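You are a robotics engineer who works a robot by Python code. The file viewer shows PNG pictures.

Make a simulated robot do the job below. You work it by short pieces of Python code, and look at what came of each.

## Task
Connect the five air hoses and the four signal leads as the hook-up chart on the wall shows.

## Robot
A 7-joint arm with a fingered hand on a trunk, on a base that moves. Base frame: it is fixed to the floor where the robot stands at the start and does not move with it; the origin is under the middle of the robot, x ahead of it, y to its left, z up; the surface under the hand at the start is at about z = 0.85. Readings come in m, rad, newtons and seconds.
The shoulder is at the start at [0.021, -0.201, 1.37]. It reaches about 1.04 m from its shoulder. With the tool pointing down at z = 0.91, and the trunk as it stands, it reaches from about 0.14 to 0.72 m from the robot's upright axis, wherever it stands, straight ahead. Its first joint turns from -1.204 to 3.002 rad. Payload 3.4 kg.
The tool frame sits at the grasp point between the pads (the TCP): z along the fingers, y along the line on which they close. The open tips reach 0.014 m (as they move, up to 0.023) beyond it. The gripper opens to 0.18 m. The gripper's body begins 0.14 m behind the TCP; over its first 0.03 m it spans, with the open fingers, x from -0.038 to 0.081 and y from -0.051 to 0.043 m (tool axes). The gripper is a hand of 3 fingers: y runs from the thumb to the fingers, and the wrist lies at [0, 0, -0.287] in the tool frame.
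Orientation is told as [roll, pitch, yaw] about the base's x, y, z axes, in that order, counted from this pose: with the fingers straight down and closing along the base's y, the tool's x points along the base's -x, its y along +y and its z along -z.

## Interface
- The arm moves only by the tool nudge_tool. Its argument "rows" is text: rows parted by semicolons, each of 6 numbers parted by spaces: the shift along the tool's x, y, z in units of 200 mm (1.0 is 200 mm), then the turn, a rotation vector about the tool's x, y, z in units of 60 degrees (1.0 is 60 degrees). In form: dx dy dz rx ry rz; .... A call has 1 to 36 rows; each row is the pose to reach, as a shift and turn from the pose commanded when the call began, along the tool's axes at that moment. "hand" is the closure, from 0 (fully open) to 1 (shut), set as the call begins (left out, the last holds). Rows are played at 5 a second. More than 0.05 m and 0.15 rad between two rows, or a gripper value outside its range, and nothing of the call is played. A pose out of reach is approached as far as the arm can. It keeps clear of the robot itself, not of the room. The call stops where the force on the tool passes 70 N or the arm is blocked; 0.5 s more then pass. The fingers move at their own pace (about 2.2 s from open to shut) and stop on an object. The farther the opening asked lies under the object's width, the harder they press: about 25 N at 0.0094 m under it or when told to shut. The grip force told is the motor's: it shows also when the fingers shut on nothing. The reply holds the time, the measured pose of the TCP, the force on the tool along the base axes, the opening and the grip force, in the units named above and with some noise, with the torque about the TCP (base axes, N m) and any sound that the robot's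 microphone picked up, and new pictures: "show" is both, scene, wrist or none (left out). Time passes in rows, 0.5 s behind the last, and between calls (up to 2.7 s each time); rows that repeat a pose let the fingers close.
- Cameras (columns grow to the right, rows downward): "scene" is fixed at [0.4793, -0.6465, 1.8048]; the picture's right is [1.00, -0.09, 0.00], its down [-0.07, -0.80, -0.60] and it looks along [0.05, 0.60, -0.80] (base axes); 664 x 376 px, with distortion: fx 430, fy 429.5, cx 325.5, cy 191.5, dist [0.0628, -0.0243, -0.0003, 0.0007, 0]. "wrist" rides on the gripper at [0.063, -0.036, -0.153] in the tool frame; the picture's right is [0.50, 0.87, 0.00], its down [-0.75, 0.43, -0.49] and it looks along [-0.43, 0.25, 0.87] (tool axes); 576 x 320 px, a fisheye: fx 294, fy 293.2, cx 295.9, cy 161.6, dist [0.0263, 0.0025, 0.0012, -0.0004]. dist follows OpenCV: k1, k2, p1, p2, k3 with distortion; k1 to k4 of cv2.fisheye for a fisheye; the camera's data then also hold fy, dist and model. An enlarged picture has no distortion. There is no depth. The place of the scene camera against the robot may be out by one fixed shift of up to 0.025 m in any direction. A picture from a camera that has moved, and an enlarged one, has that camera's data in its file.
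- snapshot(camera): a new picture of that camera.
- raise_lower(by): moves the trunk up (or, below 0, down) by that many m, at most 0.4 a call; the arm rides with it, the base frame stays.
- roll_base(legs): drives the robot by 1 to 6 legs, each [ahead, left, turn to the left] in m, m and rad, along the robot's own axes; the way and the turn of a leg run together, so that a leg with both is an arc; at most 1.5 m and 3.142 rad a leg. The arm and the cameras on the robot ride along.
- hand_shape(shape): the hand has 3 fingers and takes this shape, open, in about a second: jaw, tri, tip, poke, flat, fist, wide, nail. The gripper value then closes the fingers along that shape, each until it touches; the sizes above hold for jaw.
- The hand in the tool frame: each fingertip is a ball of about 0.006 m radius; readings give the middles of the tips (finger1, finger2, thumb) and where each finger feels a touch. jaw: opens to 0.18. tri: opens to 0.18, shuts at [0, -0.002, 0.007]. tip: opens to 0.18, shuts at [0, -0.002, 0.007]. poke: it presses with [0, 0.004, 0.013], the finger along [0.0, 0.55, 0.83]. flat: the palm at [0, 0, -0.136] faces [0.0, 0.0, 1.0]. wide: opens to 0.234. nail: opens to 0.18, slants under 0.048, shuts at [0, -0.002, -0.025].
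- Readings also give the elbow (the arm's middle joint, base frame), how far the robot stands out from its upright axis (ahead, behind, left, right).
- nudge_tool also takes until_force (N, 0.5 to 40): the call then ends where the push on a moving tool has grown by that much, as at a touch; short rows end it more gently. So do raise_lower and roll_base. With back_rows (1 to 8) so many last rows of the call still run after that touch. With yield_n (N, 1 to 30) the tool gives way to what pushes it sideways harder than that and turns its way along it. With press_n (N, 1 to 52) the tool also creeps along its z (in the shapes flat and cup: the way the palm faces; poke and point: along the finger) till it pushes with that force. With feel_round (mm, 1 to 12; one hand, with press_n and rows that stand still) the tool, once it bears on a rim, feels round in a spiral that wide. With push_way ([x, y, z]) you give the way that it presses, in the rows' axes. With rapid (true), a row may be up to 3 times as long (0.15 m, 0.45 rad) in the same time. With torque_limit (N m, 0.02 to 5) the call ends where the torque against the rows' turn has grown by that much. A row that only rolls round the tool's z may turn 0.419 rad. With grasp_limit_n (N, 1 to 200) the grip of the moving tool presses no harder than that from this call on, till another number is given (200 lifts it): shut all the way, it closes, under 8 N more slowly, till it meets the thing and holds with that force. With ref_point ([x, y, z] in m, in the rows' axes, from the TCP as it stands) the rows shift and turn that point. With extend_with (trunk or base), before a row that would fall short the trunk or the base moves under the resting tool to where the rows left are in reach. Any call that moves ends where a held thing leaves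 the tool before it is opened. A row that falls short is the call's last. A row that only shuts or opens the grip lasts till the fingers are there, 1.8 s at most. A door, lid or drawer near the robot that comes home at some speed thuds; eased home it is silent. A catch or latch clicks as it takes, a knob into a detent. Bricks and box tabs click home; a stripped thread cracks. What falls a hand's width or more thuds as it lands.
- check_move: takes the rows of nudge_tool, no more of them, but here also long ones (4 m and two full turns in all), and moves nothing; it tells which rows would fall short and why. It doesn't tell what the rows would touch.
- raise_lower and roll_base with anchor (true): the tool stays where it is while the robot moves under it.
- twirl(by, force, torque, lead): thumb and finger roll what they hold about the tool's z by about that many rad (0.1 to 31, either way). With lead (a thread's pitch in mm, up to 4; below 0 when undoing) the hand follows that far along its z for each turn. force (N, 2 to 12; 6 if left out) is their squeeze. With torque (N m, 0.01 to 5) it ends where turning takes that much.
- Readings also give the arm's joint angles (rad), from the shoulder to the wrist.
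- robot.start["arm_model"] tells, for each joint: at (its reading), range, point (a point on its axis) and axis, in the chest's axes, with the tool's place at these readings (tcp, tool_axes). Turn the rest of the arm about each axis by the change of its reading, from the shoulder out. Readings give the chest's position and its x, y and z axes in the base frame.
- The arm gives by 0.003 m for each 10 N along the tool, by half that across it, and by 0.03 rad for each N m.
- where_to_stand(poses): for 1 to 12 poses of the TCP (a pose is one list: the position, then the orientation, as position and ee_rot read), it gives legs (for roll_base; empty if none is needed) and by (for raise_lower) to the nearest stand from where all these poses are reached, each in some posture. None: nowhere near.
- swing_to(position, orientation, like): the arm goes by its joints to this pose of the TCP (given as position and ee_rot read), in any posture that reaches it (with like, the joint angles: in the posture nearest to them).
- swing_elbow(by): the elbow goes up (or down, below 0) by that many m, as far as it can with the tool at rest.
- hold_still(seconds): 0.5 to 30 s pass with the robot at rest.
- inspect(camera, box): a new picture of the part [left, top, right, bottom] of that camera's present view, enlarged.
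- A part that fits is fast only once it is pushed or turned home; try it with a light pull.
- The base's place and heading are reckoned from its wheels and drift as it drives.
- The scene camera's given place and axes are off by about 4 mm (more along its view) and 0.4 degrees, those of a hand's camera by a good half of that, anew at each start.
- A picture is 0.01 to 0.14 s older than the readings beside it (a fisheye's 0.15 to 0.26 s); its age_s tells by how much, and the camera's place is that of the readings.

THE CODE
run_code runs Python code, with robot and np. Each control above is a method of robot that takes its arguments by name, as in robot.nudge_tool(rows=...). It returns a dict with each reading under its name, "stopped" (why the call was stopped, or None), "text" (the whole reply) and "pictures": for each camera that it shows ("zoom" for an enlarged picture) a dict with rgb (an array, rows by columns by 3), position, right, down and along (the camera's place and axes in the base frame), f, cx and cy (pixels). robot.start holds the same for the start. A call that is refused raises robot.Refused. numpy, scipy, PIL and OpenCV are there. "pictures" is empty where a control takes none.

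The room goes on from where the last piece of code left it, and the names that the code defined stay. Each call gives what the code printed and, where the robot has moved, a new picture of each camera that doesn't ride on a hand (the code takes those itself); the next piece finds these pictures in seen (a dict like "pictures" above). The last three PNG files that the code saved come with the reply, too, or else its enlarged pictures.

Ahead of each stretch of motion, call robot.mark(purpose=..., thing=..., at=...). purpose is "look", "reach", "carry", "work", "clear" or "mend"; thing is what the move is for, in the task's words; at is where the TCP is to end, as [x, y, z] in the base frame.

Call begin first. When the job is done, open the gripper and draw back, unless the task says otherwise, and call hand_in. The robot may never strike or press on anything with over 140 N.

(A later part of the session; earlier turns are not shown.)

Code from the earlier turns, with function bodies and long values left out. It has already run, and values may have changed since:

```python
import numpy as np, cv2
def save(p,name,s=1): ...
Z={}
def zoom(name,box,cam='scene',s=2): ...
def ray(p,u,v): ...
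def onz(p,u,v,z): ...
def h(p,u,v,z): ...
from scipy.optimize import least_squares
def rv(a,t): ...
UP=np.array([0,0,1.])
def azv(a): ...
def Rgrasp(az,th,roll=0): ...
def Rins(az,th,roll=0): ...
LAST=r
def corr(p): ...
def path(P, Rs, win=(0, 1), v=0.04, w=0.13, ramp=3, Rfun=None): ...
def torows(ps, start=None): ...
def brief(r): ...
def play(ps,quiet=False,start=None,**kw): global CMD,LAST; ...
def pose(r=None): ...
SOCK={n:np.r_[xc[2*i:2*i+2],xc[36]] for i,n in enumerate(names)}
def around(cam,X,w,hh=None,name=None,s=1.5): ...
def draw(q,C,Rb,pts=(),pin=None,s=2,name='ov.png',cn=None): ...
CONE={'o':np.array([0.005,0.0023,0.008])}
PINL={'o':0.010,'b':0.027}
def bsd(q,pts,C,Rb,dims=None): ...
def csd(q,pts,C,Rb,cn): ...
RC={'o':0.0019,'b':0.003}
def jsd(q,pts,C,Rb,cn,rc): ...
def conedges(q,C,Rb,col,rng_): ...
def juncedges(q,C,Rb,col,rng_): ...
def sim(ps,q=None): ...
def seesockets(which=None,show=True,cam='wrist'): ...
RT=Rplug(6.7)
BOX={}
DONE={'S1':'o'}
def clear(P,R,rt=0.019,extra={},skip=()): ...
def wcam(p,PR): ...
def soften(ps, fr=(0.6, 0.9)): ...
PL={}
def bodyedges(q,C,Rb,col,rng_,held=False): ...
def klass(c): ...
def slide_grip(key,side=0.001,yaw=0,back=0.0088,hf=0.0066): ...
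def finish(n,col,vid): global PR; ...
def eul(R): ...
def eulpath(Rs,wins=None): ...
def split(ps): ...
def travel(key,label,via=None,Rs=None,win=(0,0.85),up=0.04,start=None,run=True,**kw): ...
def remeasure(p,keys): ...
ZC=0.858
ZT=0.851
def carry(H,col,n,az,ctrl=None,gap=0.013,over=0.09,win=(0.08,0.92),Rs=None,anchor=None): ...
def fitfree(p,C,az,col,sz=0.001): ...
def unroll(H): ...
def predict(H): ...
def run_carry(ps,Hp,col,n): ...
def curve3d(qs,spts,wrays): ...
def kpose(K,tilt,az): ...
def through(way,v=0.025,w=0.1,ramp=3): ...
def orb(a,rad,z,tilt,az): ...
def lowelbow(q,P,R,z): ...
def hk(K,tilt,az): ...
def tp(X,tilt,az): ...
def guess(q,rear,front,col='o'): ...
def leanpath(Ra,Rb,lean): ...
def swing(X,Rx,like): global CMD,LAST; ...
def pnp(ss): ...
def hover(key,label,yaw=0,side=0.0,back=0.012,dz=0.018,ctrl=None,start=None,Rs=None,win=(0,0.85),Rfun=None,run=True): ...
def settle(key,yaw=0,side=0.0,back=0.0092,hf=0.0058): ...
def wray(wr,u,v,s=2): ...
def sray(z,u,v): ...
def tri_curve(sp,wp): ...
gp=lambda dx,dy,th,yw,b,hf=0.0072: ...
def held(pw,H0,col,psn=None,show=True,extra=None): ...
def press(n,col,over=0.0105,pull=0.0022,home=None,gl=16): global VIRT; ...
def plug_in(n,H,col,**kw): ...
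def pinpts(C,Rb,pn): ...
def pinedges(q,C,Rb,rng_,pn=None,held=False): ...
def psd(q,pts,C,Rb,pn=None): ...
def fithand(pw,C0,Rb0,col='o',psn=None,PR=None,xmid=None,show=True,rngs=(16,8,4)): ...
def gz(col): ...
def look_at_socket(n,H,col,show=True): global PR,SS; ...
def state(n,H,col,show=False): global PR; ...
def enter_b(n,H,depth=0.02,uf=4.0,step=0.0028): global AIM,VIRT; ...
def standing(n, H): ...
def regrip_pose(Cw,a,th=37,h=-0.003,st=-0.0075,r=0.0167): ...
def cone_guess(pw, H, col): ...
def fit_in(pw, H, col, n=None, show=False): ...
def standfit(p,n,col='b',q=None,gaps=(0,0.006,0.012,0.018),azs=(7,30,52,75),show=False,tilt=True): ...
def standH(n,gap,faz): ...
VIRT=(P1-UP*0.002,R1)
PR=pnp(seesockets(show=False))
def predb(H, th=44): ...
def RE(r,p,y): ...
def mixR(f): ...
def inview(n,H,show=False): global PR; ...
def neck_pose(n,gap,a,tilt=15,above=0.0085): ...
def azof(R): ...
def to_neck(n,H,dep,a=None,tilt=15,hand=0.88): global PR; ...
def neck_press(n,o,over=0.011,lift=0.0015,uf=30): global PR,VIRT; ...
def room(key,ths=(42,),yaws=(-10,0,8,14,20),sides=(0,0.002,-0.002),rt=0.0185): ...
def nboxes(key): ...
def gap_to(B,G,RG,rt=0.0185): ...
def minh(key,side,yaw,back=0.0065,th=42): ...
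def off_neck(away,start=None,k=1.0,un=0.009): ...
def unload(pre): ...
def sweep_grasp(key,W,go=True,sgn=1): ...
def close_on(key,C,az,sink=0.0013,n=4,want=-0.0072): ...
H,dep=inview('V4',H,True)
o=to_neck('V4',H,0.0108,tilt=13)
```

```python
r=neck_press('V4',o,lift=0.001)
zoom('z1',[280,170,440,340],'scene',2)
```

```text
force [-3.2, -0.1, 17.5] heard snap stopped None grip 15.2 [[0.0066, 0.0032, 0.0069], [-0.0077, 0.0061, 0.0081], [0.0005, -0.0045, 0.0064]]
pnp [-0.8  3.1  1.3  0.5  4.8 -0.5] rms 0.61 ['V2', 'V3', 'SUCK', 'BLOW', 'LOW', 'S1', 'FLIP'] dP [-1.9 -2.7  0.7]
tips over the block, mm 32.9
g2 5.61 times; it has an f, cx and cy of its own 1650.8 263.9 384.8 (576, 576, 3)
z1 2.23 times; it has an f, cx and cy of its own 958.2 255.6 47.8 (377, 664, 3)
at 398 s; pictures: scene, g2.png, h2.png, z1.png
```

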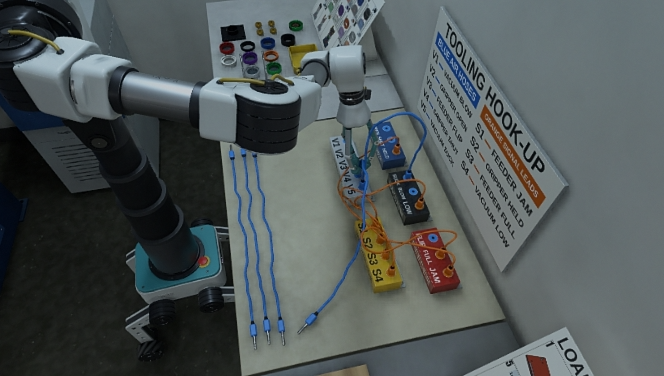

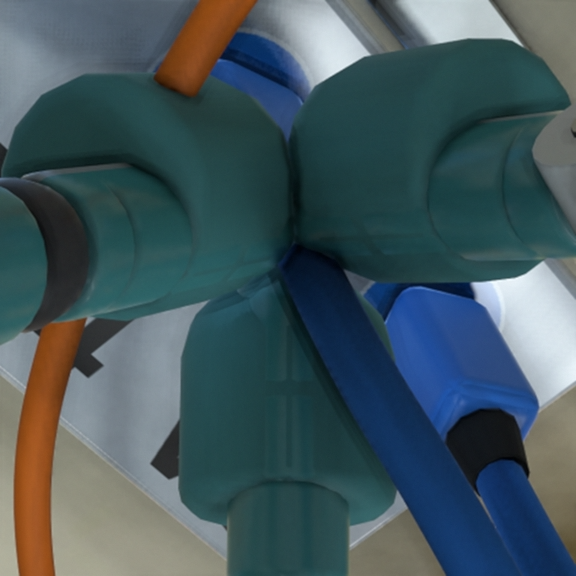

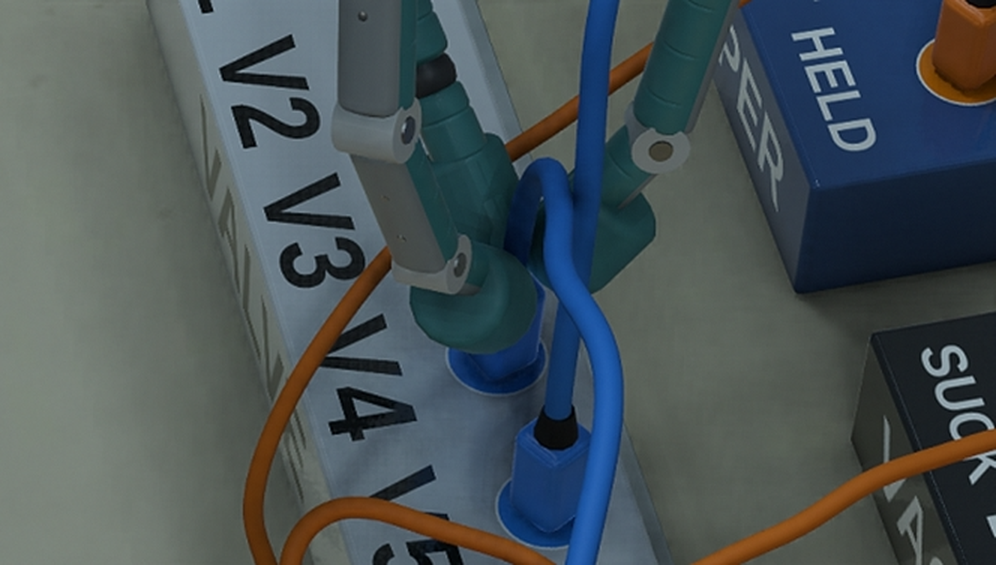

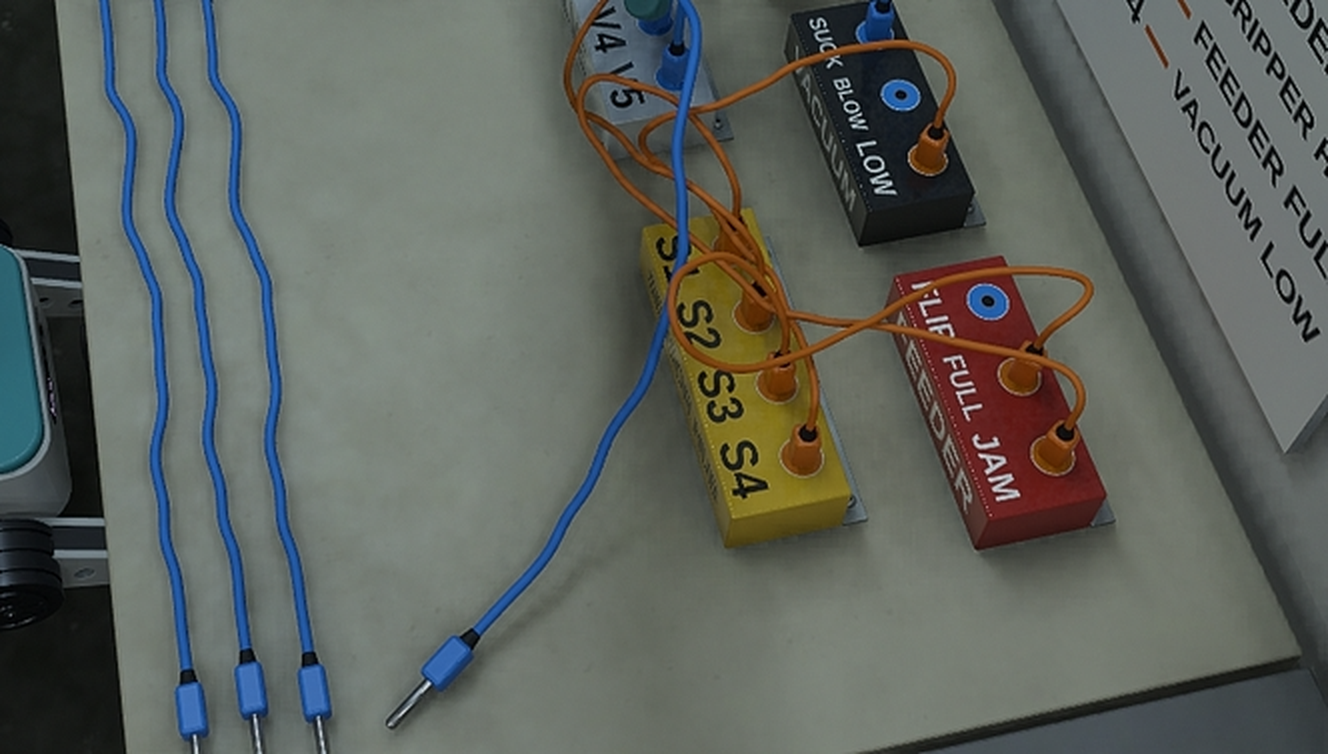

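```python
DONE['V4']='b'
def findplug(key,p,c,t,s=2):
    q=corr(p);c=onz(q,c[0]/s,c[1]/s,ZC);t=onz(q,t[0]/s,t[1]/s,ZC-0.002);az=np.degrees(np.arctan2(*(t-c)[1::-1]));PL[key]=(c[:2],az,'b')
    remeasure(around('scene',c,60),[key])
findplug('B4n',Z['z1'],(447,662),(392,724));remeasure(around('scene',np.r_[PL['B3n'][0],ZC],70),['B3n'])
room('B4n',ths=(45,),yaws=(0,8,14))
pre=unload(off_neck(115,k=0.8));p1=pre[-1][0];C,az,col=PL['B4n'];G1=np.r_[C,0.885]
ok=hover('B4n','free plug of the V4 air hose',yaw=8,th=45,back=0.009,pre=pre,start=VIRT,ctrl=[p1+np.array([-0.05,0.03,0.13]),np.array([0.47,0.0,1.16]),G1+UP*0.17],win=(0.1,0.85));print(ok)
```

```text
B4n [ 0.4993 -0.2847] -138.0 1.32 106 moved [ 0.2 -0.2]
B3n [ 0.4309 -0.2939] -83.4 0.31 86 moved [-0.3 -0.4]
45 0 [(0, np.float64(46.7), 'B3n'), (0.002, np.float64(47.8), 'B3n'), (-0.002, np.float64(45.5), 'B3n')]
45 8 [(0, np.float64(48.4), 'B3n'), (0.002, np.float64(49.5), 'B3n'), (-0.002, np.float64(47.2), 'B3n')]
45 14 [(0, np.float64(49.4), 'B3n'), (0.002, np.float64(50.5), 'B3n'), (-0.002, np.float64(48.3), 'B3n')]
28 min clearance (np.float64(52.7), 'B3n')
[-0.1, 0.2, 0.7] None [1.415, 0.923, -2.114, 1.562, 1.443, -1.696, 0.014] [0.3803, -0.2624, 1.3107] None pop
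g1 3.66 times; it has an f, cx and cy of its own 1076.2 271.5 334.2 (576, 576, 3)
moved [-2.2 -9.3] az -137.7 rms 1.08 86 [[-18.2, -20.1, 22.6], [-22.9, 11.3, 22.4], [-0.7, -1.4, 41.8]]
True
at 404 s; pictures: scene, w.png, g1.png
```

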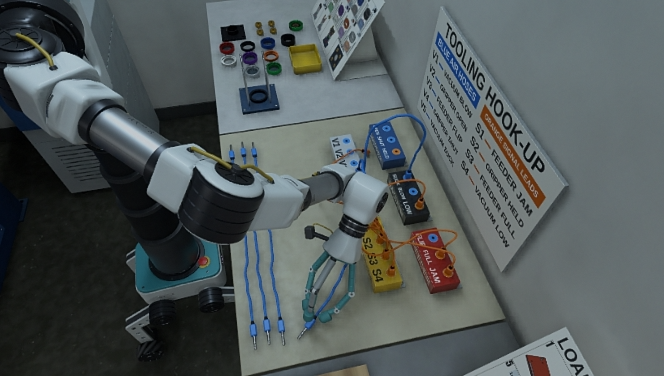

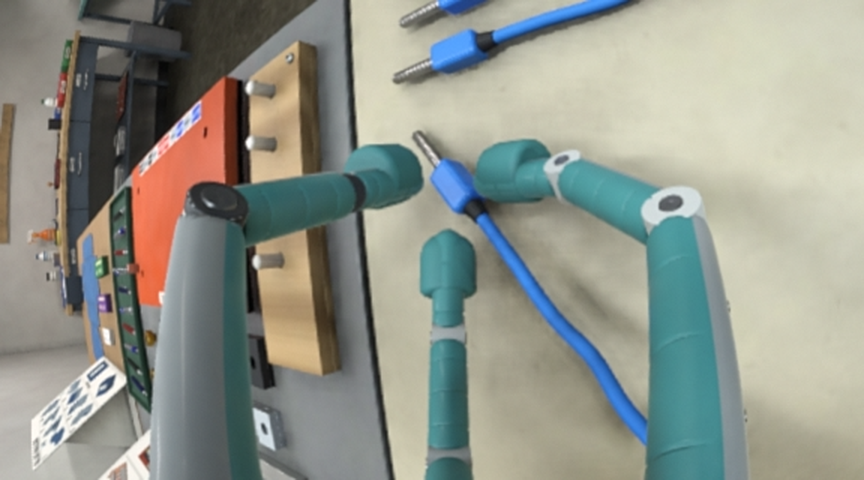

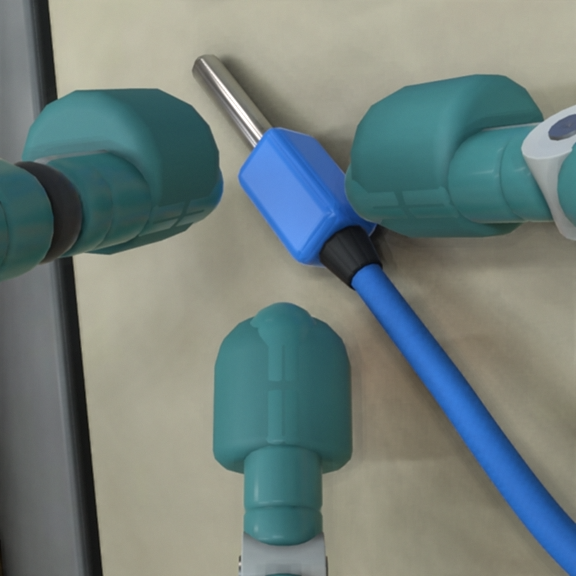

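```python
zoom('z1',[290,100,470,290],'scene',2);zoom('z2',[315,115,415,195],'scene',2)
```

```text
z1 1.99 times; it has an f, cx and cy of its own 854.5 224.6 181.4 (377, 664, 3)
z2 4.71 times; it has an f, cx and cy of its own 2026.7 146.4 360.2 (377, 664, 3)
at 404 s; pictures: z1.png, z2.png
```

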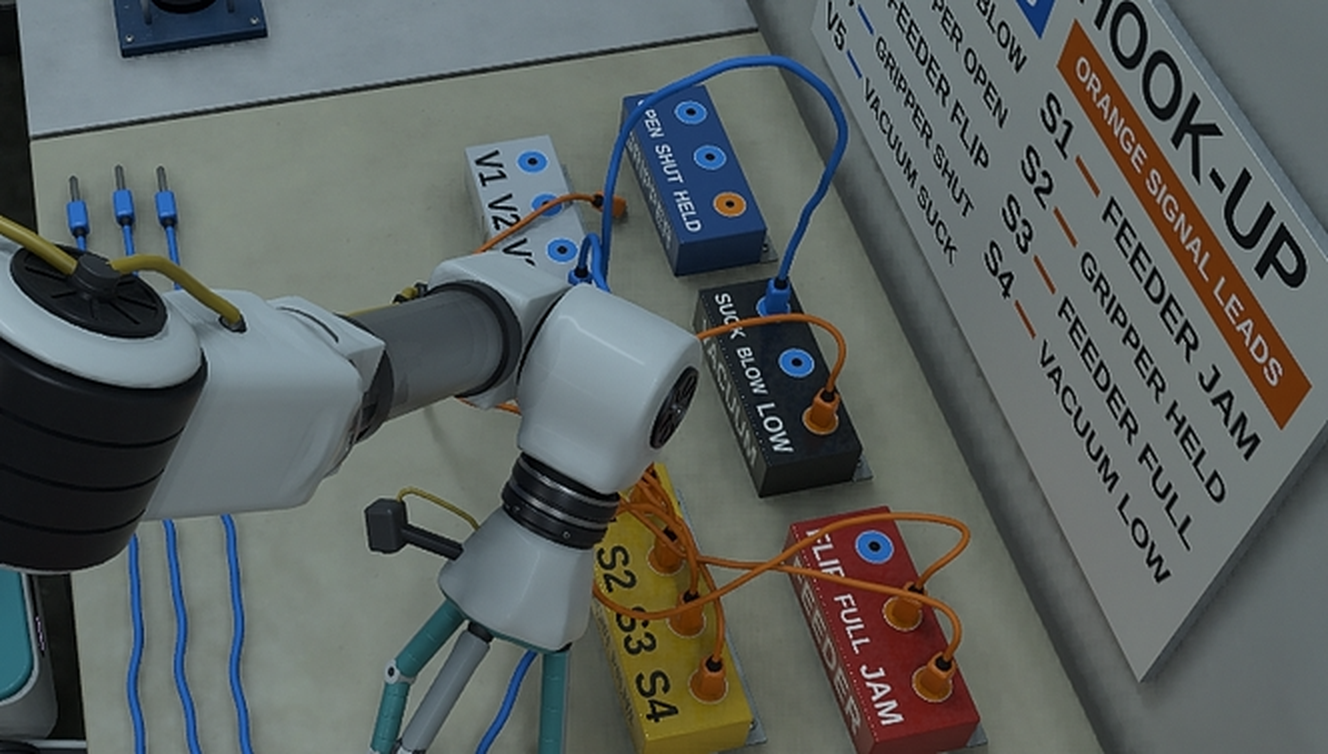

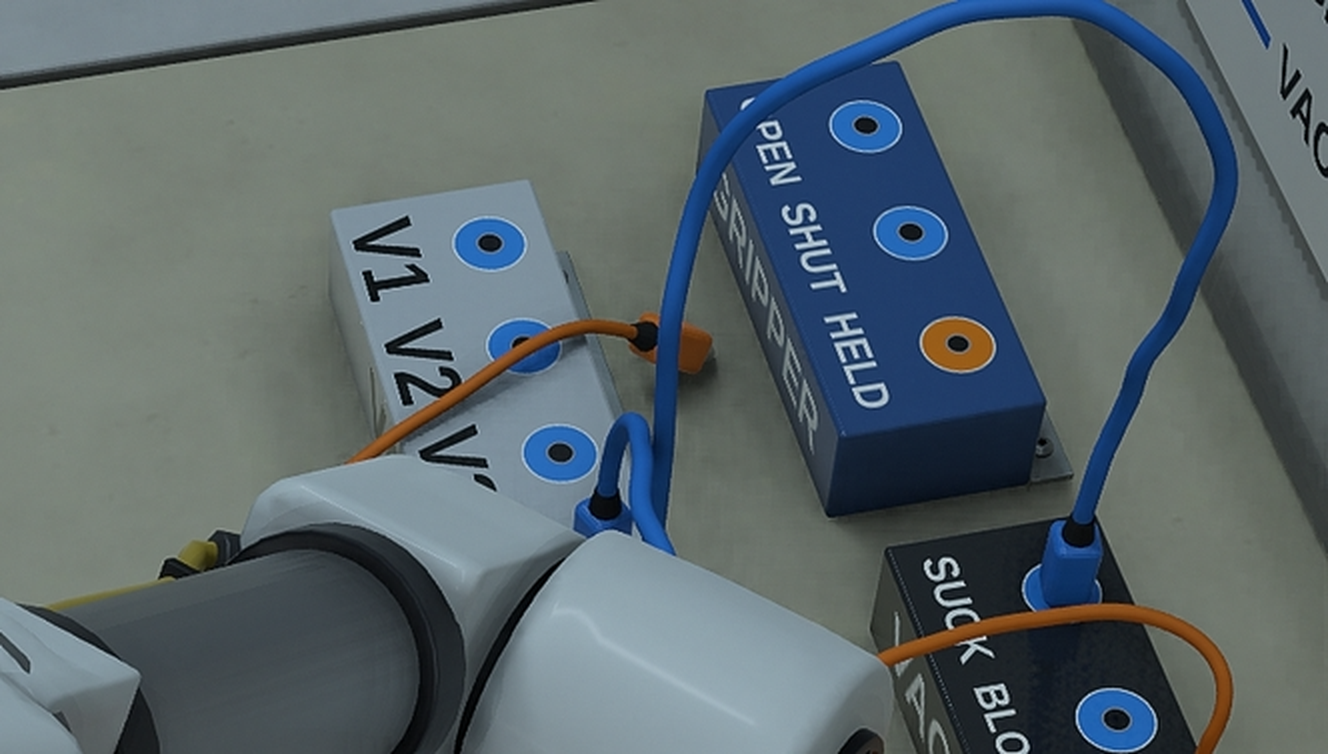

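```python
DONE.pop('HELD')
zoom('z3',[352,138,388,162],'scene',2); print({k:(np.round(v[0],3),np.round(v[2],3)) for k,v in BOX.items()},RT)
```

```text
z3 15.71 times; it has an f, cx and cy of its own 6755.6 -366.3 839.6 (377, 664, 3)
{'V': (array([0.641, 0.135, 0.872]), array([0.033, 0.114, 0.02 ])), 'G': (array([0.762, 0.214, 0.872]), array([0.033, 0.075, 0.02 ])), 'Vac': (array([0.785, 0.022, 0.872]), array([0.032, 0.075, 0.02 ])), 'S': (array([ 0.673, -0.141,  0.872]), array([0.033, 0.092, 0.02 ])), 'F': (array([ 0.808, -0.171,  0.872]), array([0.033, 0.076, 0.02 ]))} [[ 0.9932 -0.1167  0.    ]
 [ 0.1167  0.9932  0.    ]
 [ 0.      0.      1.    ]]
at 404 s; pictures: z3.png
```

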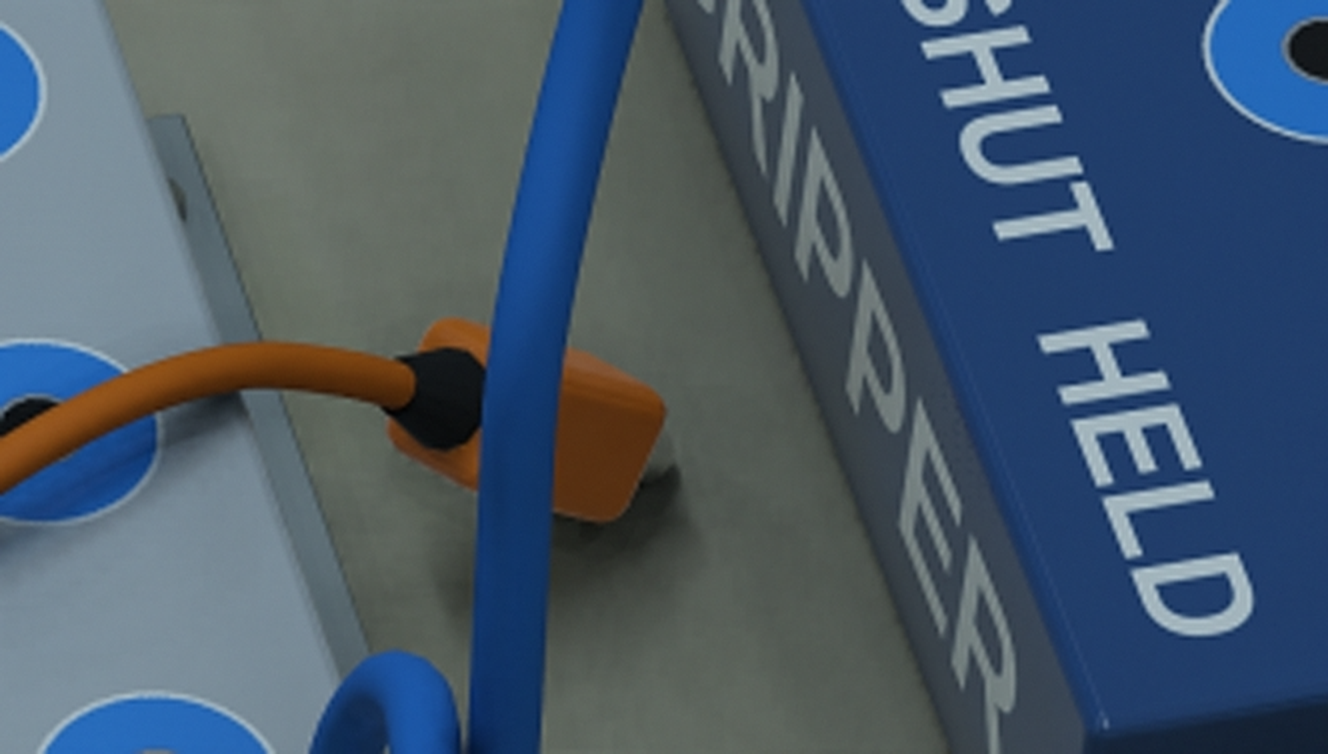

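```python
q=corr(Z['z3']);tip=h(q,660,462,ZT+0.0022);print(tip)
def Rfree(az,pitch,roll):
    p=azv(az)*np.cos(np.radians(pitch))-UP*np.sin(np.radians(pitch));y=np.cross(UP,azv(az));return np.c_[p,y,np.cross(p,y)]@rv(np.array([1.,0,0]),np.radians(roll))
d=ray(q,(452+.5)/2-.5,(400+.5)/2-.5);o=q['position'];b=(o-tip)@d;cc=(o-tip)@(o-tip)-0.034**2
for sgn in (-1,1):
    X=o+d*(-b+sgn*np.sqrt(b*b-cc));v=tip-X;print(X,np.degrees(np.arctan2(v[1],v[0])),np.degrees(np.arcsin(-v[2]/0.034)))
X=o+d*(-b-np.sqrt(b*b-cc));v=tip-X;az0=np.degrees(np.arctan2(v[1],v[0]));pt0=np.degrees(np.arcsin(-v[2]/0.034))
def fit6(qs_,y,col='o',ztip=ZT+0.002,sz=0.0005,rgs=(14,8,5)):
    for rg in rgs:
        C=y[:3];Rb=Rfree(*y[3:]*1000);E=[(q,bodyedges(q,C,Rb,col,rg),conedges(q,C,Rb,col,rg),juncedges(q,C,Rb,col,rg)) for q in qs_]
        def res(y):
            C=y[:3];Rb=Rfree(*y[3:]*1000)
            return np.concatenate([np.r_[bsd(q,bp,C,Rb),csd(q,cp,C,Rb,CONE[col]),jsd(q,jp,C,Rb,CONE[col],RC[col])]/3 for q,bp,cp,jp in E]+[np.full(4,((C+Rb[:,0]*(0.012+PINL[col]))[2]-ztip)/sz)])
        s=least_squares(res,y,x_scale=0.001,loss='soft_l1');y=s.x
    return y,int((np.abs(s.fun)<0.6).sum()),len(s.fun),E
outs=[]
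for roll in (-30,-10,10,30):
    y,sc,n,E=fit6([q],np.r_[X+v*13/34,az0/1000,pt0/1000,roll/1000]);outs.append((sc,y,E));print(y[:3],(y[3:]*1000).round(1),sc,n)
sc,yH,E=max(outs,key=lambda o:o[0]);draw(q,yH[:3],Rfree(*yH[3:]*1000),E[0][1:],0.009,2,'ov.png',CONE['o']);print()
```

```text
[0.7133 0.2059 0.8532]
[0.6901 0.1956 0.8758] 23.92357707040108 41.727933927694025
[0.6984 0.2311 0.8359] -59.20798776983471 -30.665884104430095
[0.6986 0.2005 0.8668] [ 24.9  40.9 -17.4] 139 143
[0.6986 0.2005 0.8668] [ 24.9  40.9 -17.5] 140 144
[0.6986 0.2005 0.8668] [ 24.9  40.9 -17.4] 139 143
[0.6986 0.2005 0.8668] [24.8 40.9 72.4] 139 143
at 404 s; pictures: ov.png
```

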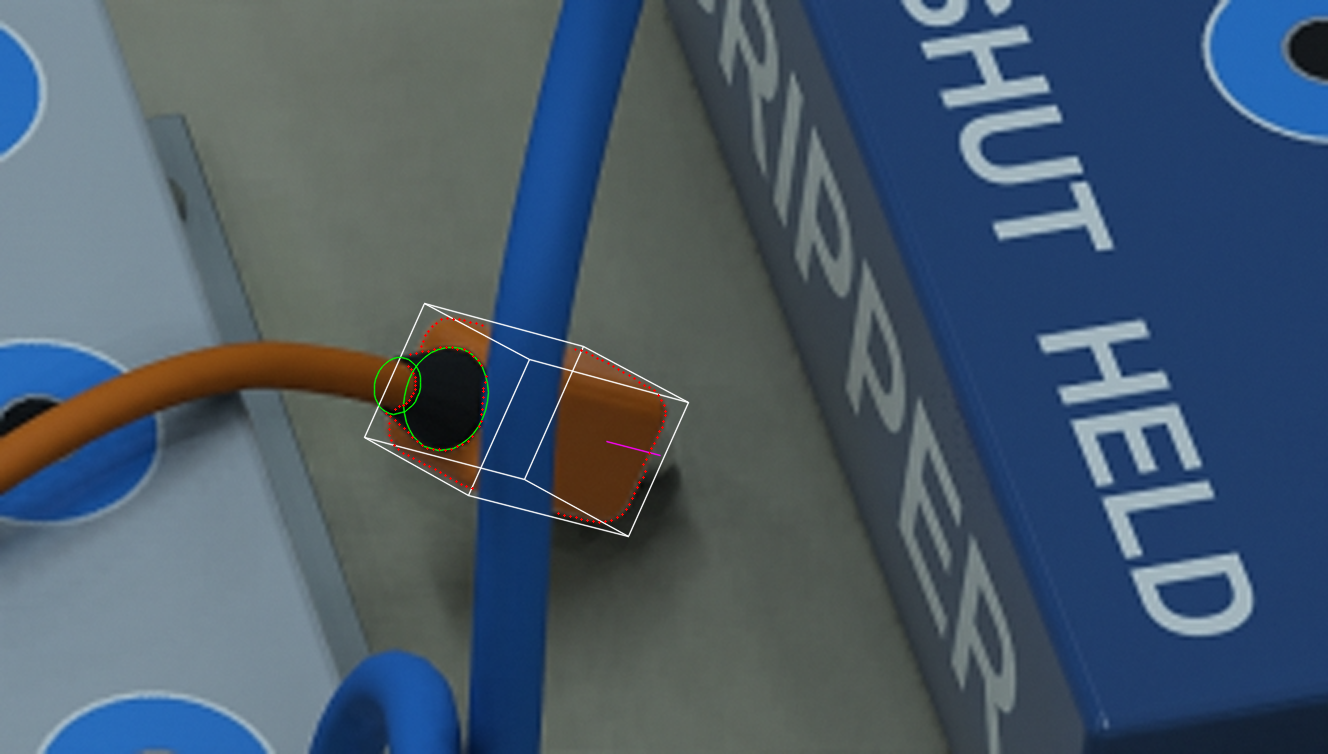

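```python
CH=yH[:3];RH=Rfree(yH[3]*1000,yH[4]*1000,-17.4)
def relgrasp(C,Rb,th,yaw,roll,st,ht,r):
    Rl=rv(np.array([1.,0,0]),np.radians(roll))@Rgrasp(yaw,th);R=Rb@Rl;X=C+Rb@np.array([st,0,ht]);return X-R@np.array([0,r/2,0.007]),R
res=[]
for th in range(15,60,5):
  for yaw in (-14,-7,0,7,14):
    for roll in (-15,-8,0,8,15):
      for st in (-0.009,-0.006):
        P,R=relgrasp(CH,RH,th,yaw,roll,st,0.001,0.0172);res.append((clear(P,R,0.0172),th,yaw,roll,st,np.degrees(eul(R)).round(0)))
res.sort(key=lambda x:-x[0][0])
for x in res[:12]: print(x)
print([x for x in res if x[2]==0 and x[3]==0][:3])
```

```text
((np.float64(-4.9), 'V'), 40, 14, 15, -0.006, array([ -10.,   -7., -233.]))
((np.float64(-5.0), 'V'), 40, 14, 15, -0.009, array([ -10.,   -7., -233.]))
((np.float64(-5.4), 'G'), 45, 14, 15, -0.009, array([  -5.,   -7., -233.]))
((np.float64(-5.6), 'V'), 40, 7, 15, -0.009, array([  -9.,   -3., -238.]))
((np.float64(-5.7), 'G'), 40, 7, 15, -0.006, array([  -9.,   -3., -238.]))
((np.float64(-5.7), 'G'), 45, 7, 15, -0.009, array([  -4.,   -3., -238.]))
((np.float64(-5.8), 'G'), 45, 0, 15, -0.009, array([  -4.,    2., -244.]))
((np.float64(-5.9), 'V'), 40, 0, 15, -0.009, array([  -9.,    2., -244.]))
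((np.float64(-6.0), 'V'), 45, 14, 8, -0.009, array([  -3.,   -2., -228.]))
((np.float64(-6.4), 'G'), 45, -7, 15, -0.009, array([  -4.,    6., -249.]))
((np.float64(-6.6), 'V'), 35, 14, 15, -0.009, array([ -15.,   -7., -233.]))
((np.float64(-6.6), 'V'), 35, 14, 15, -0.006, array([ -15.,   -7., -233.]))
[((np.float64(-9.7), 'V'), 50, 0, 0, -0.006, array([   2.,   13., -234.])), ((np.float64(-10.3), 'V'), 50, 0, 0, -0.009, array([   2.,   13., -234.])), ((np.float64(-10.9), 'G'), 55, 0, 0, -0.009, array([   7.,   13., -234.]))]
at 404 s; pictures: none, as the robot has not moved
```

```python
p0,Ra=pose();Rt=Rins(-45,6);Pt=np.array([0.652,0.174,0.945]);e0=np.degrees(eul(Ra));e1=np.degrees(eul(Rt))
way=[(p0,Ra),(p0+np.array([0.0,0.0,0.05]),mixR(0.02)),(np.array([0.485,-0.2,1.04]),mixR(0.15)),(np.array([0.49,0.02,1.08]),mixR(0.5)),(np.array([0.56,0.18,1.06]),mixR(0.85)),(Pt+np.array([-0.015,0.012,0.06]),Rt),(Pt,Rt)]
ps=soften(through(way,v=0.045,w=0.14),(0.85,));t=robot.check_move(rows=torows(ps)[0])['text'];s_=sim(ps);print(len(ps),t[:22],s_[-1].round(2),s_[:,5].max(),min(clear(*x,0.02) for x in ps))
if 'every row' in t and s_[:,5].max()<-0.25:
    robot.mark(purpose='mend',thing='S2 signal lead whose plug came out of HELD',at=(Pt-UP*0.038).round(4).tolist())
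    r=play(ps,hand=0.84,show='wrist');save(r['pictures']['wrist'],'w.png',2);PR=pnp(seesockets(show=False));zoom('z1',[320,125,400,205],'scene',2);zoom('g1',[210,40,390,220],'wrist',2)
```

```text
21 every row is in reach
 [ 1.59  0.47 -1.98  1.65  1.46 -1.23  2.17  0.    0.46 -0.11  1.36] -1.2291228647412697 (np.float64(37.3), 'V')
time: 408.8 | position: [0.6497, 0.1756, 0.9464] | ee_rot: [0.102, 0.005, -2.353] | force: [-0.2, -0.8, 0.5] | torque: [0.02, 0.01, 0.0] | width: 0.0297 | gripper_force: 0.1 | fingertips: [[0.0176, 0.0102, 0.0072], [-0.0175, 0.0114, 0.0073], [0.0001, -0.0214, 0.0064]] | joint angles: [1.627, 0.468, -2.004, 1.677, 1.478, -1.213, 2.189] | joints allow a turn about the tool's z of: [0.873, -5.061]
  n 21 err [-2.1161  0.4855  2.5258] [ 0.4193 -0.0409  0.1934] stopped None
pnp [-0.7  2.   0.2 -1.   2.1 -0.1] rms 0.83 ['V1', 'V2', 'SHUT', 'HELD', 'V5', 'S1'] dP [-0.9 -1.8  0.9]
z1 4.71 times; it has an f, cx and cy of its own 2026.7 169.7 313.1 (377, 664, 3)
g1 2.94 times; it has an f, cx and cy of its own 863.0 273.9 393.6 (576, 576, 3)
at 409 s; pictures: scene, w.png, z1.png, g1.png
```

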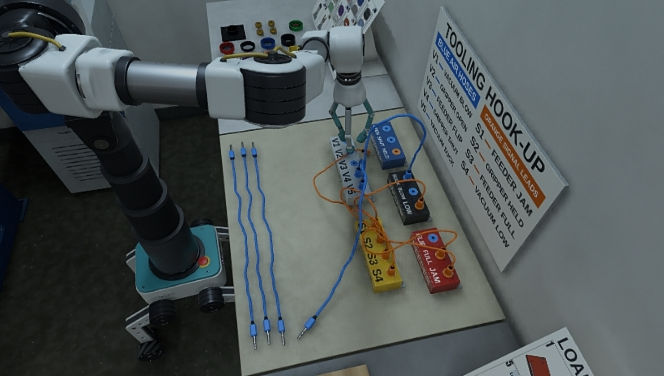

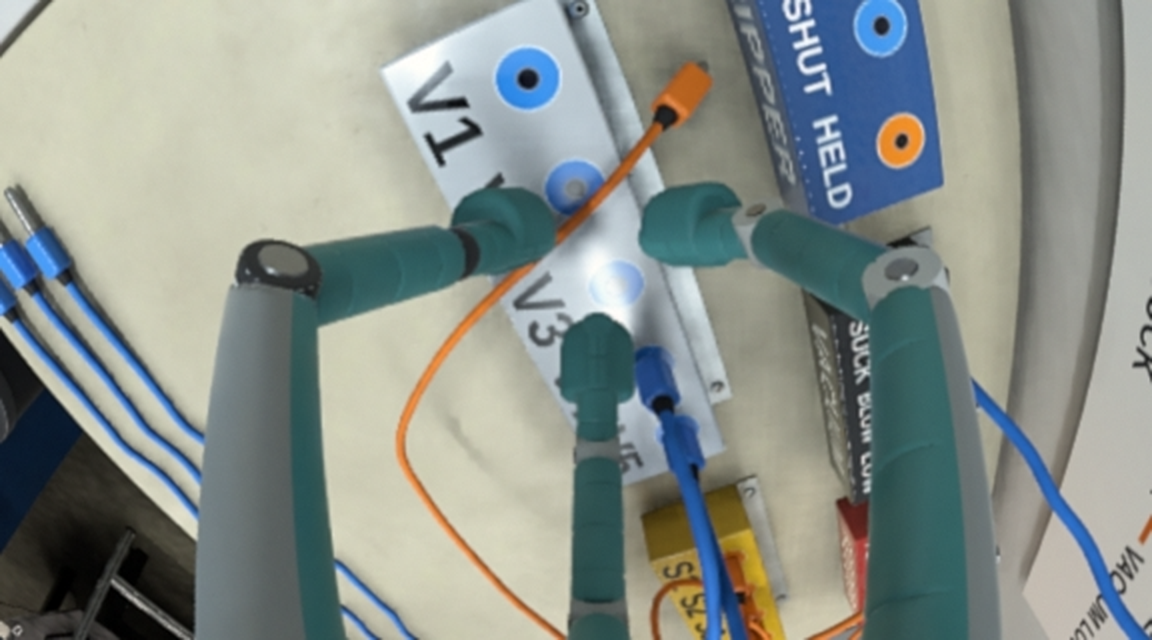

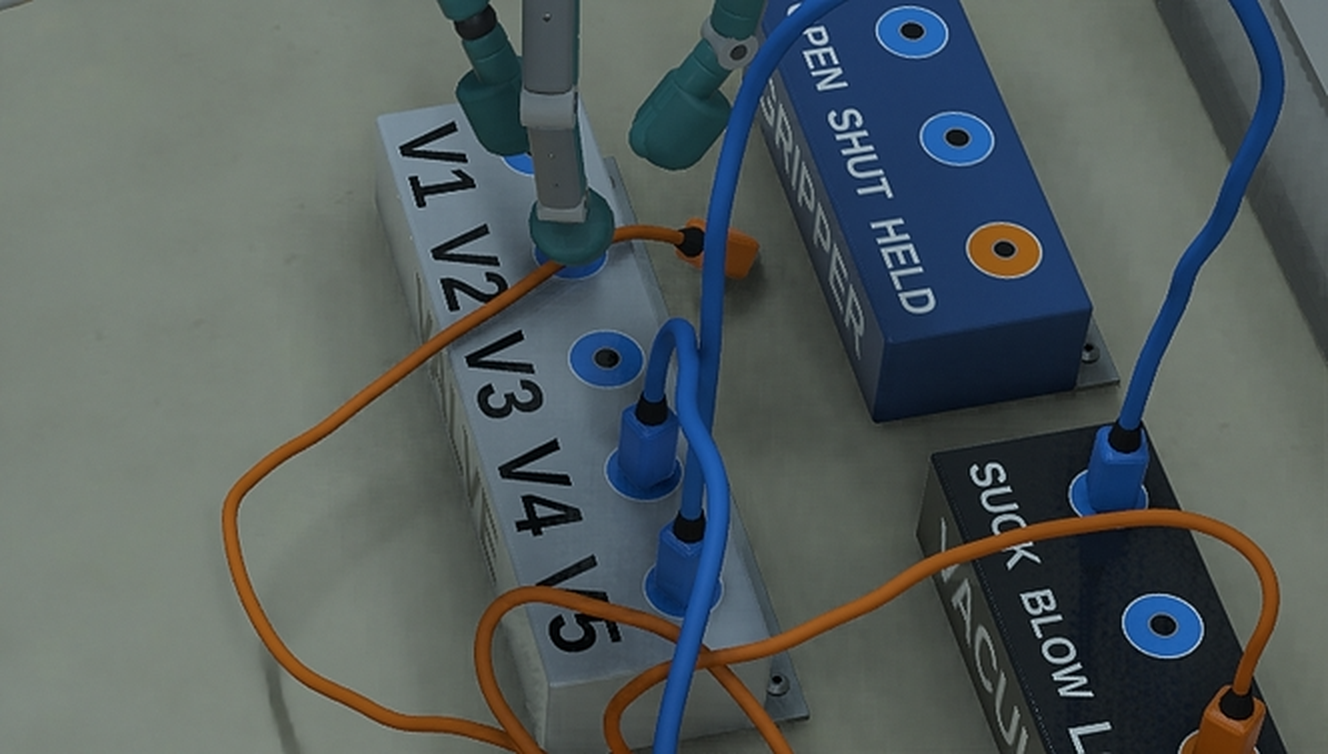

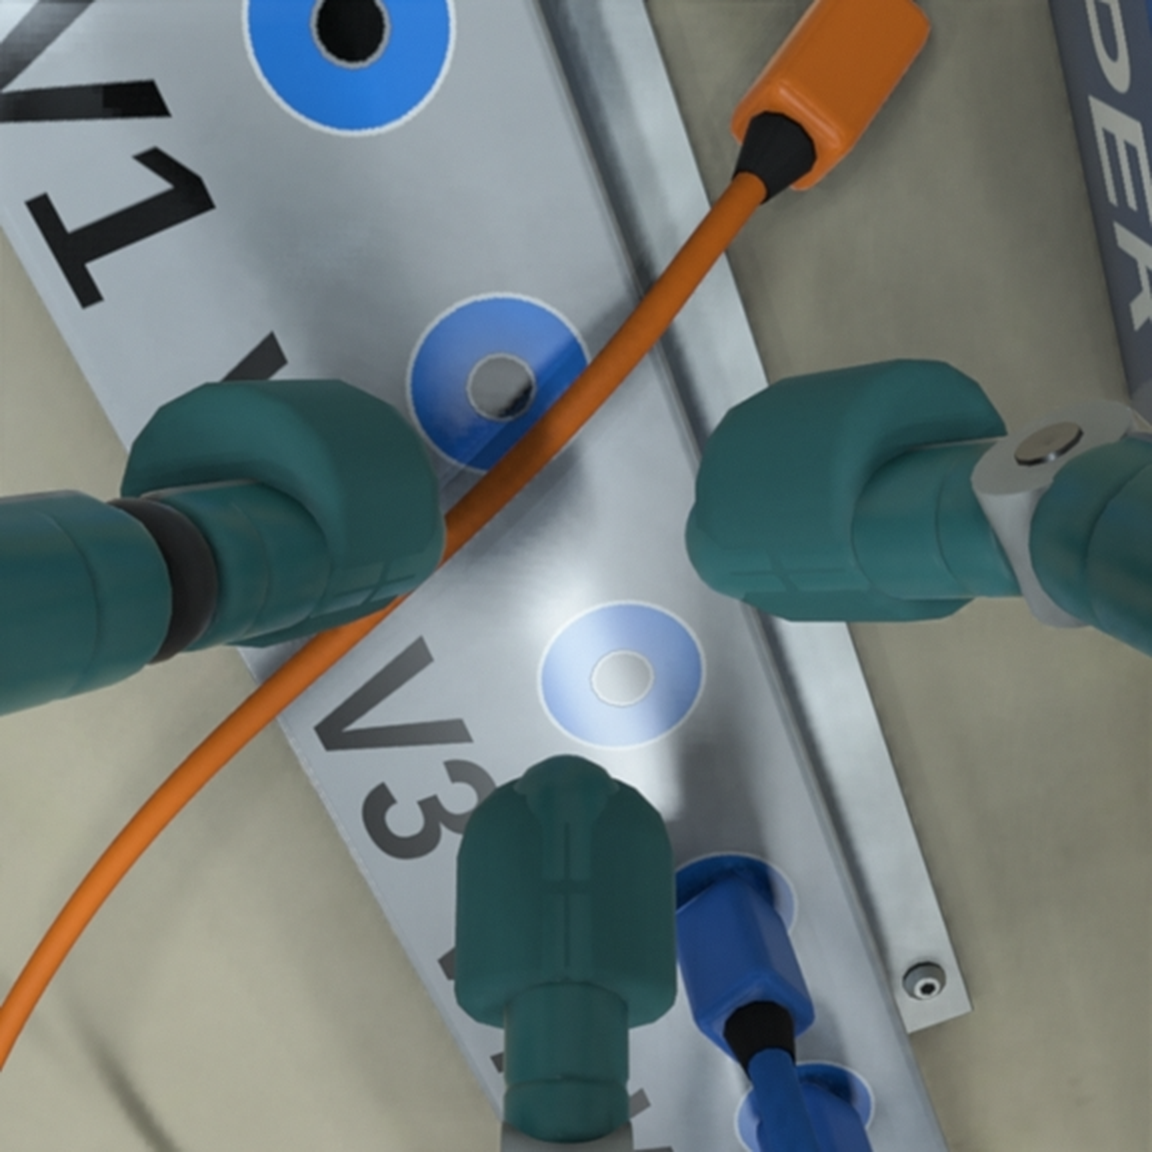

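```python
wr=wcam(LAST['pictures']['wrist'],PR) if False else corr(LAST['pictures']['wrist']);qs=corr(Z['z1'])
g=wcam(Z['g1'],PR)
sp=[(680,238),(650,232),(615,235),(585,247),(550,269),(500,302),(440,341),(380,385),(300,443),(240,487),(229,520),(240,590),(290,670),(390,718),(500,738)]
sp=[((u+.5)/2-.5,(v+.5)/2-.5) for u,v in sp]
wp=[(735,205),(660,312),(600,380),(540,447),(470,518),(340,640),(270,700),(150,830),(30,1000)]
for x,o in zip(wp,curve3d(qs,sp,[(g['position'],ray(g,(u+.5)/2-.5,(v+.5)/2-.5)) for u,v in wp])): print(x,o)
tri_curve([(300,443),(240,487),(229,520),(240,590),(290,670),(390,718),(500,738)],[(403,430),(430,500),(500,585),(555,630)])
```

```text
(735, 205) [([0.682, 0.192, 0.883], np.float64(0.1))]
(660, 312) [([0.669, 0.186, 0.894], np.float64(0.0))]
(600, 380) [([0.66, 0.181, 0.898], np.float64(0.0))]
(540, 447) [([0.651, 0.176, 0.9], np.float64(0.0))]
(470, 518) [([0.641, 0.169, 0.899], np.float64(0.0))]
(340, 640) [([0.62, 0.157, 0.897], np.float64(0.1)), ([0.598, 0.095, 0.769], np.float64(0.0))]
(270, 700) [([0.608, 0.15, 0.895], np.float64(0.1)), ([0.582, 0.092, 0.782], np.float64(0.0))]
(150, 830) [([0.585, 0.134, 0.892], np.float64(0.1)), ([0.558, 0.087, 0.812], np.float64(0.1))]
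(30, 1000) [([0.558, 0.112, 0.893], np.float64(0.0)), ([0.54, 0.086, 0.855], np.float64(0.0))]
(403, 430) [([0.543, 0.099, 0.895], np.float64(0.0)), ([0.537, 0.09, 0.884], np.float64(0.0))]
(430, 500) [([0.554, 0.083, 0.927], np.float64(0.0)), ([0.537, 0.055, 0.9], np.float64(0.0))]
(500, 585) [([0.556, 0.004, 0.922], np.float64(0.0))]
(555, 630) [([0.577, -0.022, 0.94], np.float64(0.0))]
at 409 s; pictures: none, as the robot has not moved
```

```python
Rt=Rins(-57,3);X=np.array([0.653,0.177,0.8992]);Pt=X-Rt@np.array([0,-0.002,0.007]);P0,R0=PR
ps=soften(path([P0,np.r_[Pt[:2],0.925],Pt],[R0,Rt],win=(0,0.6),v=0.011,w=0.1,ramp=2),(0.85,));print(len(ps),[clear(*x,0.0207) for x in ps][-2:])
r=play(ps,start=PR,quiet=True);print(r['force'],r.get('touch'))
r=play([(Pt,Rt)]*4,start=(Pt,Rt),hand=0.972,grasp_limit_n=6,show='wrist',quiet=True);brief(r)
zoom('g1',[210,40,390,220],'wrist',1.3);PR=pnp(seesockets(show=False));print(PR[0],Pt)
```

```text
7 [(np.float64(0.3), 'V'), (np.float64(-0.4), 'V')]
[0.3, 0.5, 1.4] [None, None, [0.0003, -0.0215, 0.0144]]
time: 412.2 | position: [0.6543, 0.1775, 0.9044] | ee_rot: [0.048, -0.002, -2.566] | force: [0.3, 0.0, -0.2] | mean force: [0.38, 0.09, 0.62] | torque: [0.0, 0.01, -0.03] | width: 0.0095 | gripper_force: 6.0 | fingertips: [[0.0048, 0.0052, 0.0053], [-0.0061, 0.0038, 0.0052], [-0.0001, -0.0088, 0.0058]] | joint angles: [1.538, 0.435, -1.993, 1.555, 1.499, -1.169, 2.32] | joints allow a turn about the tool's z of: [0.698, -5.236]
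g1 2.94 times; it has an f, cx and cy of its own 863.0 273.9 393.6 (576, 576, 3)
pnp [-1.8  1.8  1.1  0.6  3.7 -0.5] rms 0.95 ['V1', 'V3', 'V4', 'HELD', 'V5', 'SUCK', 'BLOW', 'LOW', 'S1'] dP [-2.  -1.3 -0.1]
[0.6525 0.1752 0.9048] [0.6539 0.1756 0.9063]
at 412 s; pictures: scene, g1.png
```

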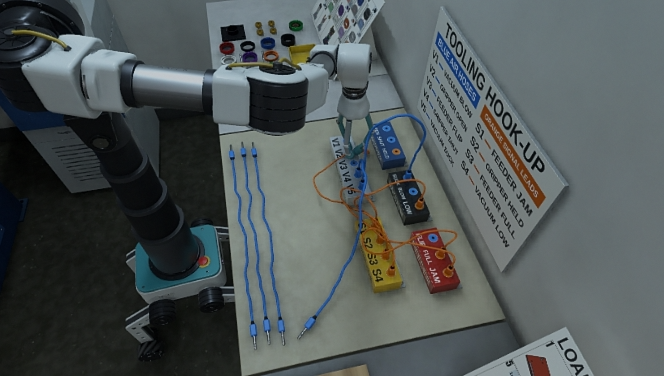

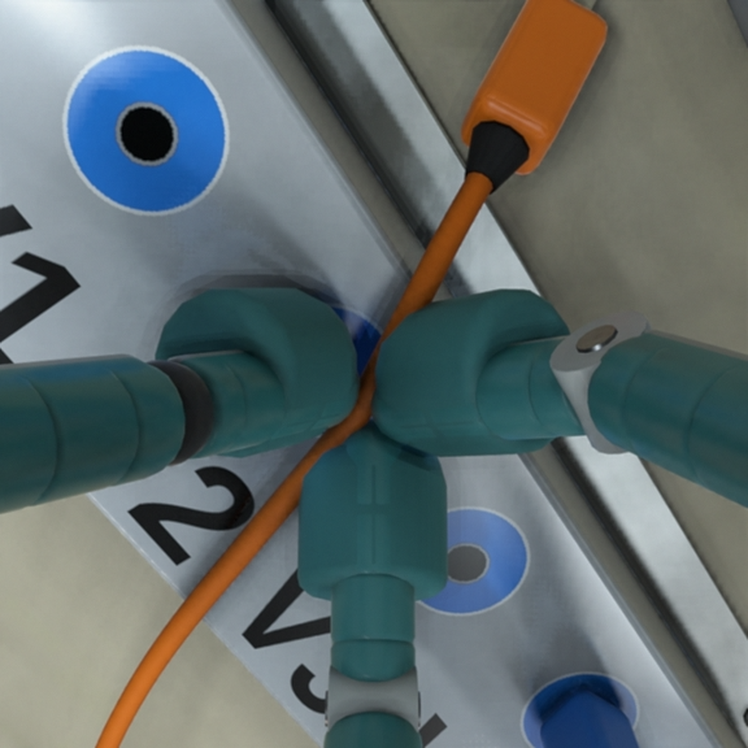

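```python
p0,Ra=pose();Rt=Rins(5,0);Pt=np.array([0.532,0.192,0.8665]);e0=np.degrees(eul(Ra));e1=np.degrees(eul(Rt))
way=[(p0,Ra),(p0+np.array([0.0,0.002,0.035]),mixR(0.03)),(np.array([0.635,0.19,0.972]),mixR(0.2)),(np.array([0.575,0.21,0.968]),mixR(0.65)),(np.array([0.534,0.21,0.925]),mixR(0.97)),(np.array([0.531,0.203,0.888]),Rt),(Pt,Rt)]
ps=soften(through(way,v=0.022,w=0.12),(0.85,));t=robot.check_move(rows=torows(ps)[0])['text'];s_=sim(ps);print(len(ps),t[:22],s_[-1].round(2),s_[:,5].max(),min(clear(*x,0.01) for x in ps))
if 'every row' in t and s_[:,5].max()<-0.25:
    robot.mark(purpose='mend',thing='S2 signal lead plug onto the open table',at=Pt.round(4).tolist())
    r=play(ps,show='wrist');save(r['pictures']['wrist'],'w.png',2)
```

```text
17 every row is in reach
 [ 1.51  0.52 -2.09  1.91  1.31 -1.07  1.55  0.    0.46 -0.12  1.33] -1.071353409293957 (np.float64(6.0), 'V')
time: 416.0 | position: [0.5314, 0.1919, 0.8645] | ee_rot: [-0.002, 0.002, -1.485] | force: [0.1, -0.7, 0.2] | torque: [0.02, 0.0, 0.0] | width: 0.0094 | gripper_force: 6.1 | fingertips: [[0.0042, 0.0043, 0.006], [-0.0061, 0.0038, 0.0052], [-0.0001, -0.0088, 0.0058]] | joint angles: [1.492, 0.508, -2.08, 1.897, 1.302, -1.08, 1.566] | joints allow a turn about the tool's z of: [1.571, -4.538]
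  n 17 err [0.5508 1.6186 0.0436] [ 0.1861  0.0888 -0.0668] stopped None
at 416 s; pictures: scene, w.png
```

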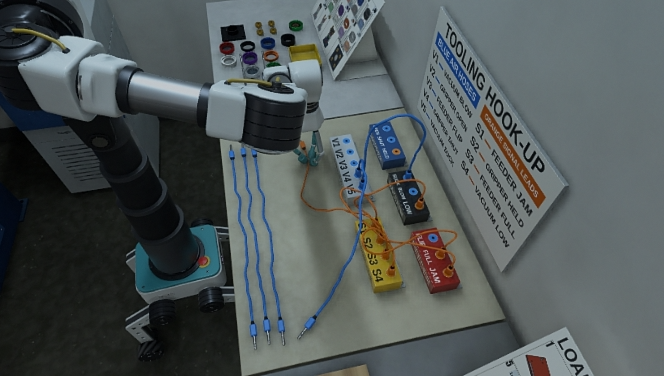

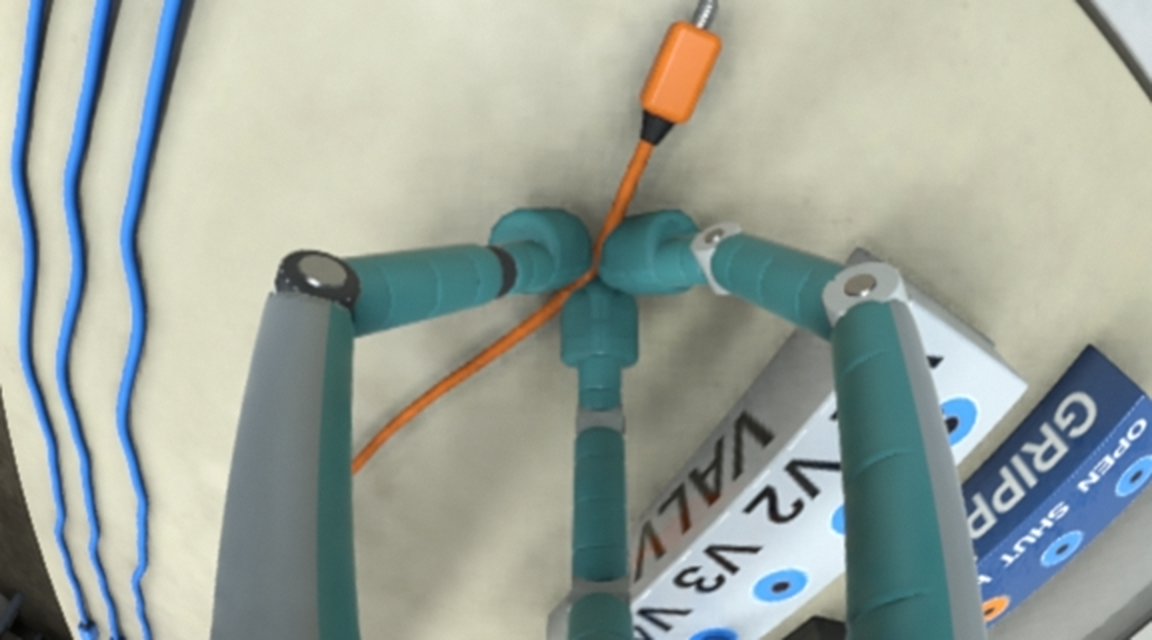

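```python
p=zoom('g1',[290,0,400,90],'wrist',1.0);wr=corr(LAST['pictures']['wrist'])
def wz(u,v,z):
    o,d=wray(wr,u,v);return o+d*(z-o[2])/d[2]
c=wz(682,72,ZC);t=wz(655,128,ZC);az=np.degrees(np.arctan2(*(c-t)[1::-1]));print(c,az);PL['HELDp']=(c[:2],az,'o');remeasure(p,['HELDp'])
P,R=pose();pre=[(P,R),(P+UP*0.003,R),(P+UP*0.014,R)]
C,az,col=PL['HELDp'];G1=np.r_[C,0.885]
ok=hover('HELDp','plug of the S2 signal lead',yaw=max(-4,99-az) if az<103 else -4,th=42,back=0.010,pre=pre,ctrl=[P+UP*0.045],win=(0.08,0.95));print(ok)
```

```text
g1 4.54 times; it has an f, cx and cy of its own 1336.0 29.6 879.0 (576, 576, 3)
[0.5172 0.2541 0.858 ] 101.65518907913508
HELDp [0.5168 0.2541] 103.9 0.9 197 moved [-0.4  0. ]
19 min clearance (np.float64(17.9), 'V')
[-0.1, -0.5, 0.0] None [1.239, 0.82, -1.82, 1.827, 1.943, -0.508, 2.147] [0.3969, -0.2305, 1.2723] None None
g1 3.66 times; it has an f, cx and cy of its own 1076.2 271.5 334.2 (576, 576, 3)
moved [-1.9 -1.5] az 97.8 rms 1.31 87 [[-10.5, -19.0, 21.9], [-9.8, 13.5, 23.3], [8.5, -2.8, 44.1]]
False
at 421 s; pictures: scene, w.png, g1.png
```

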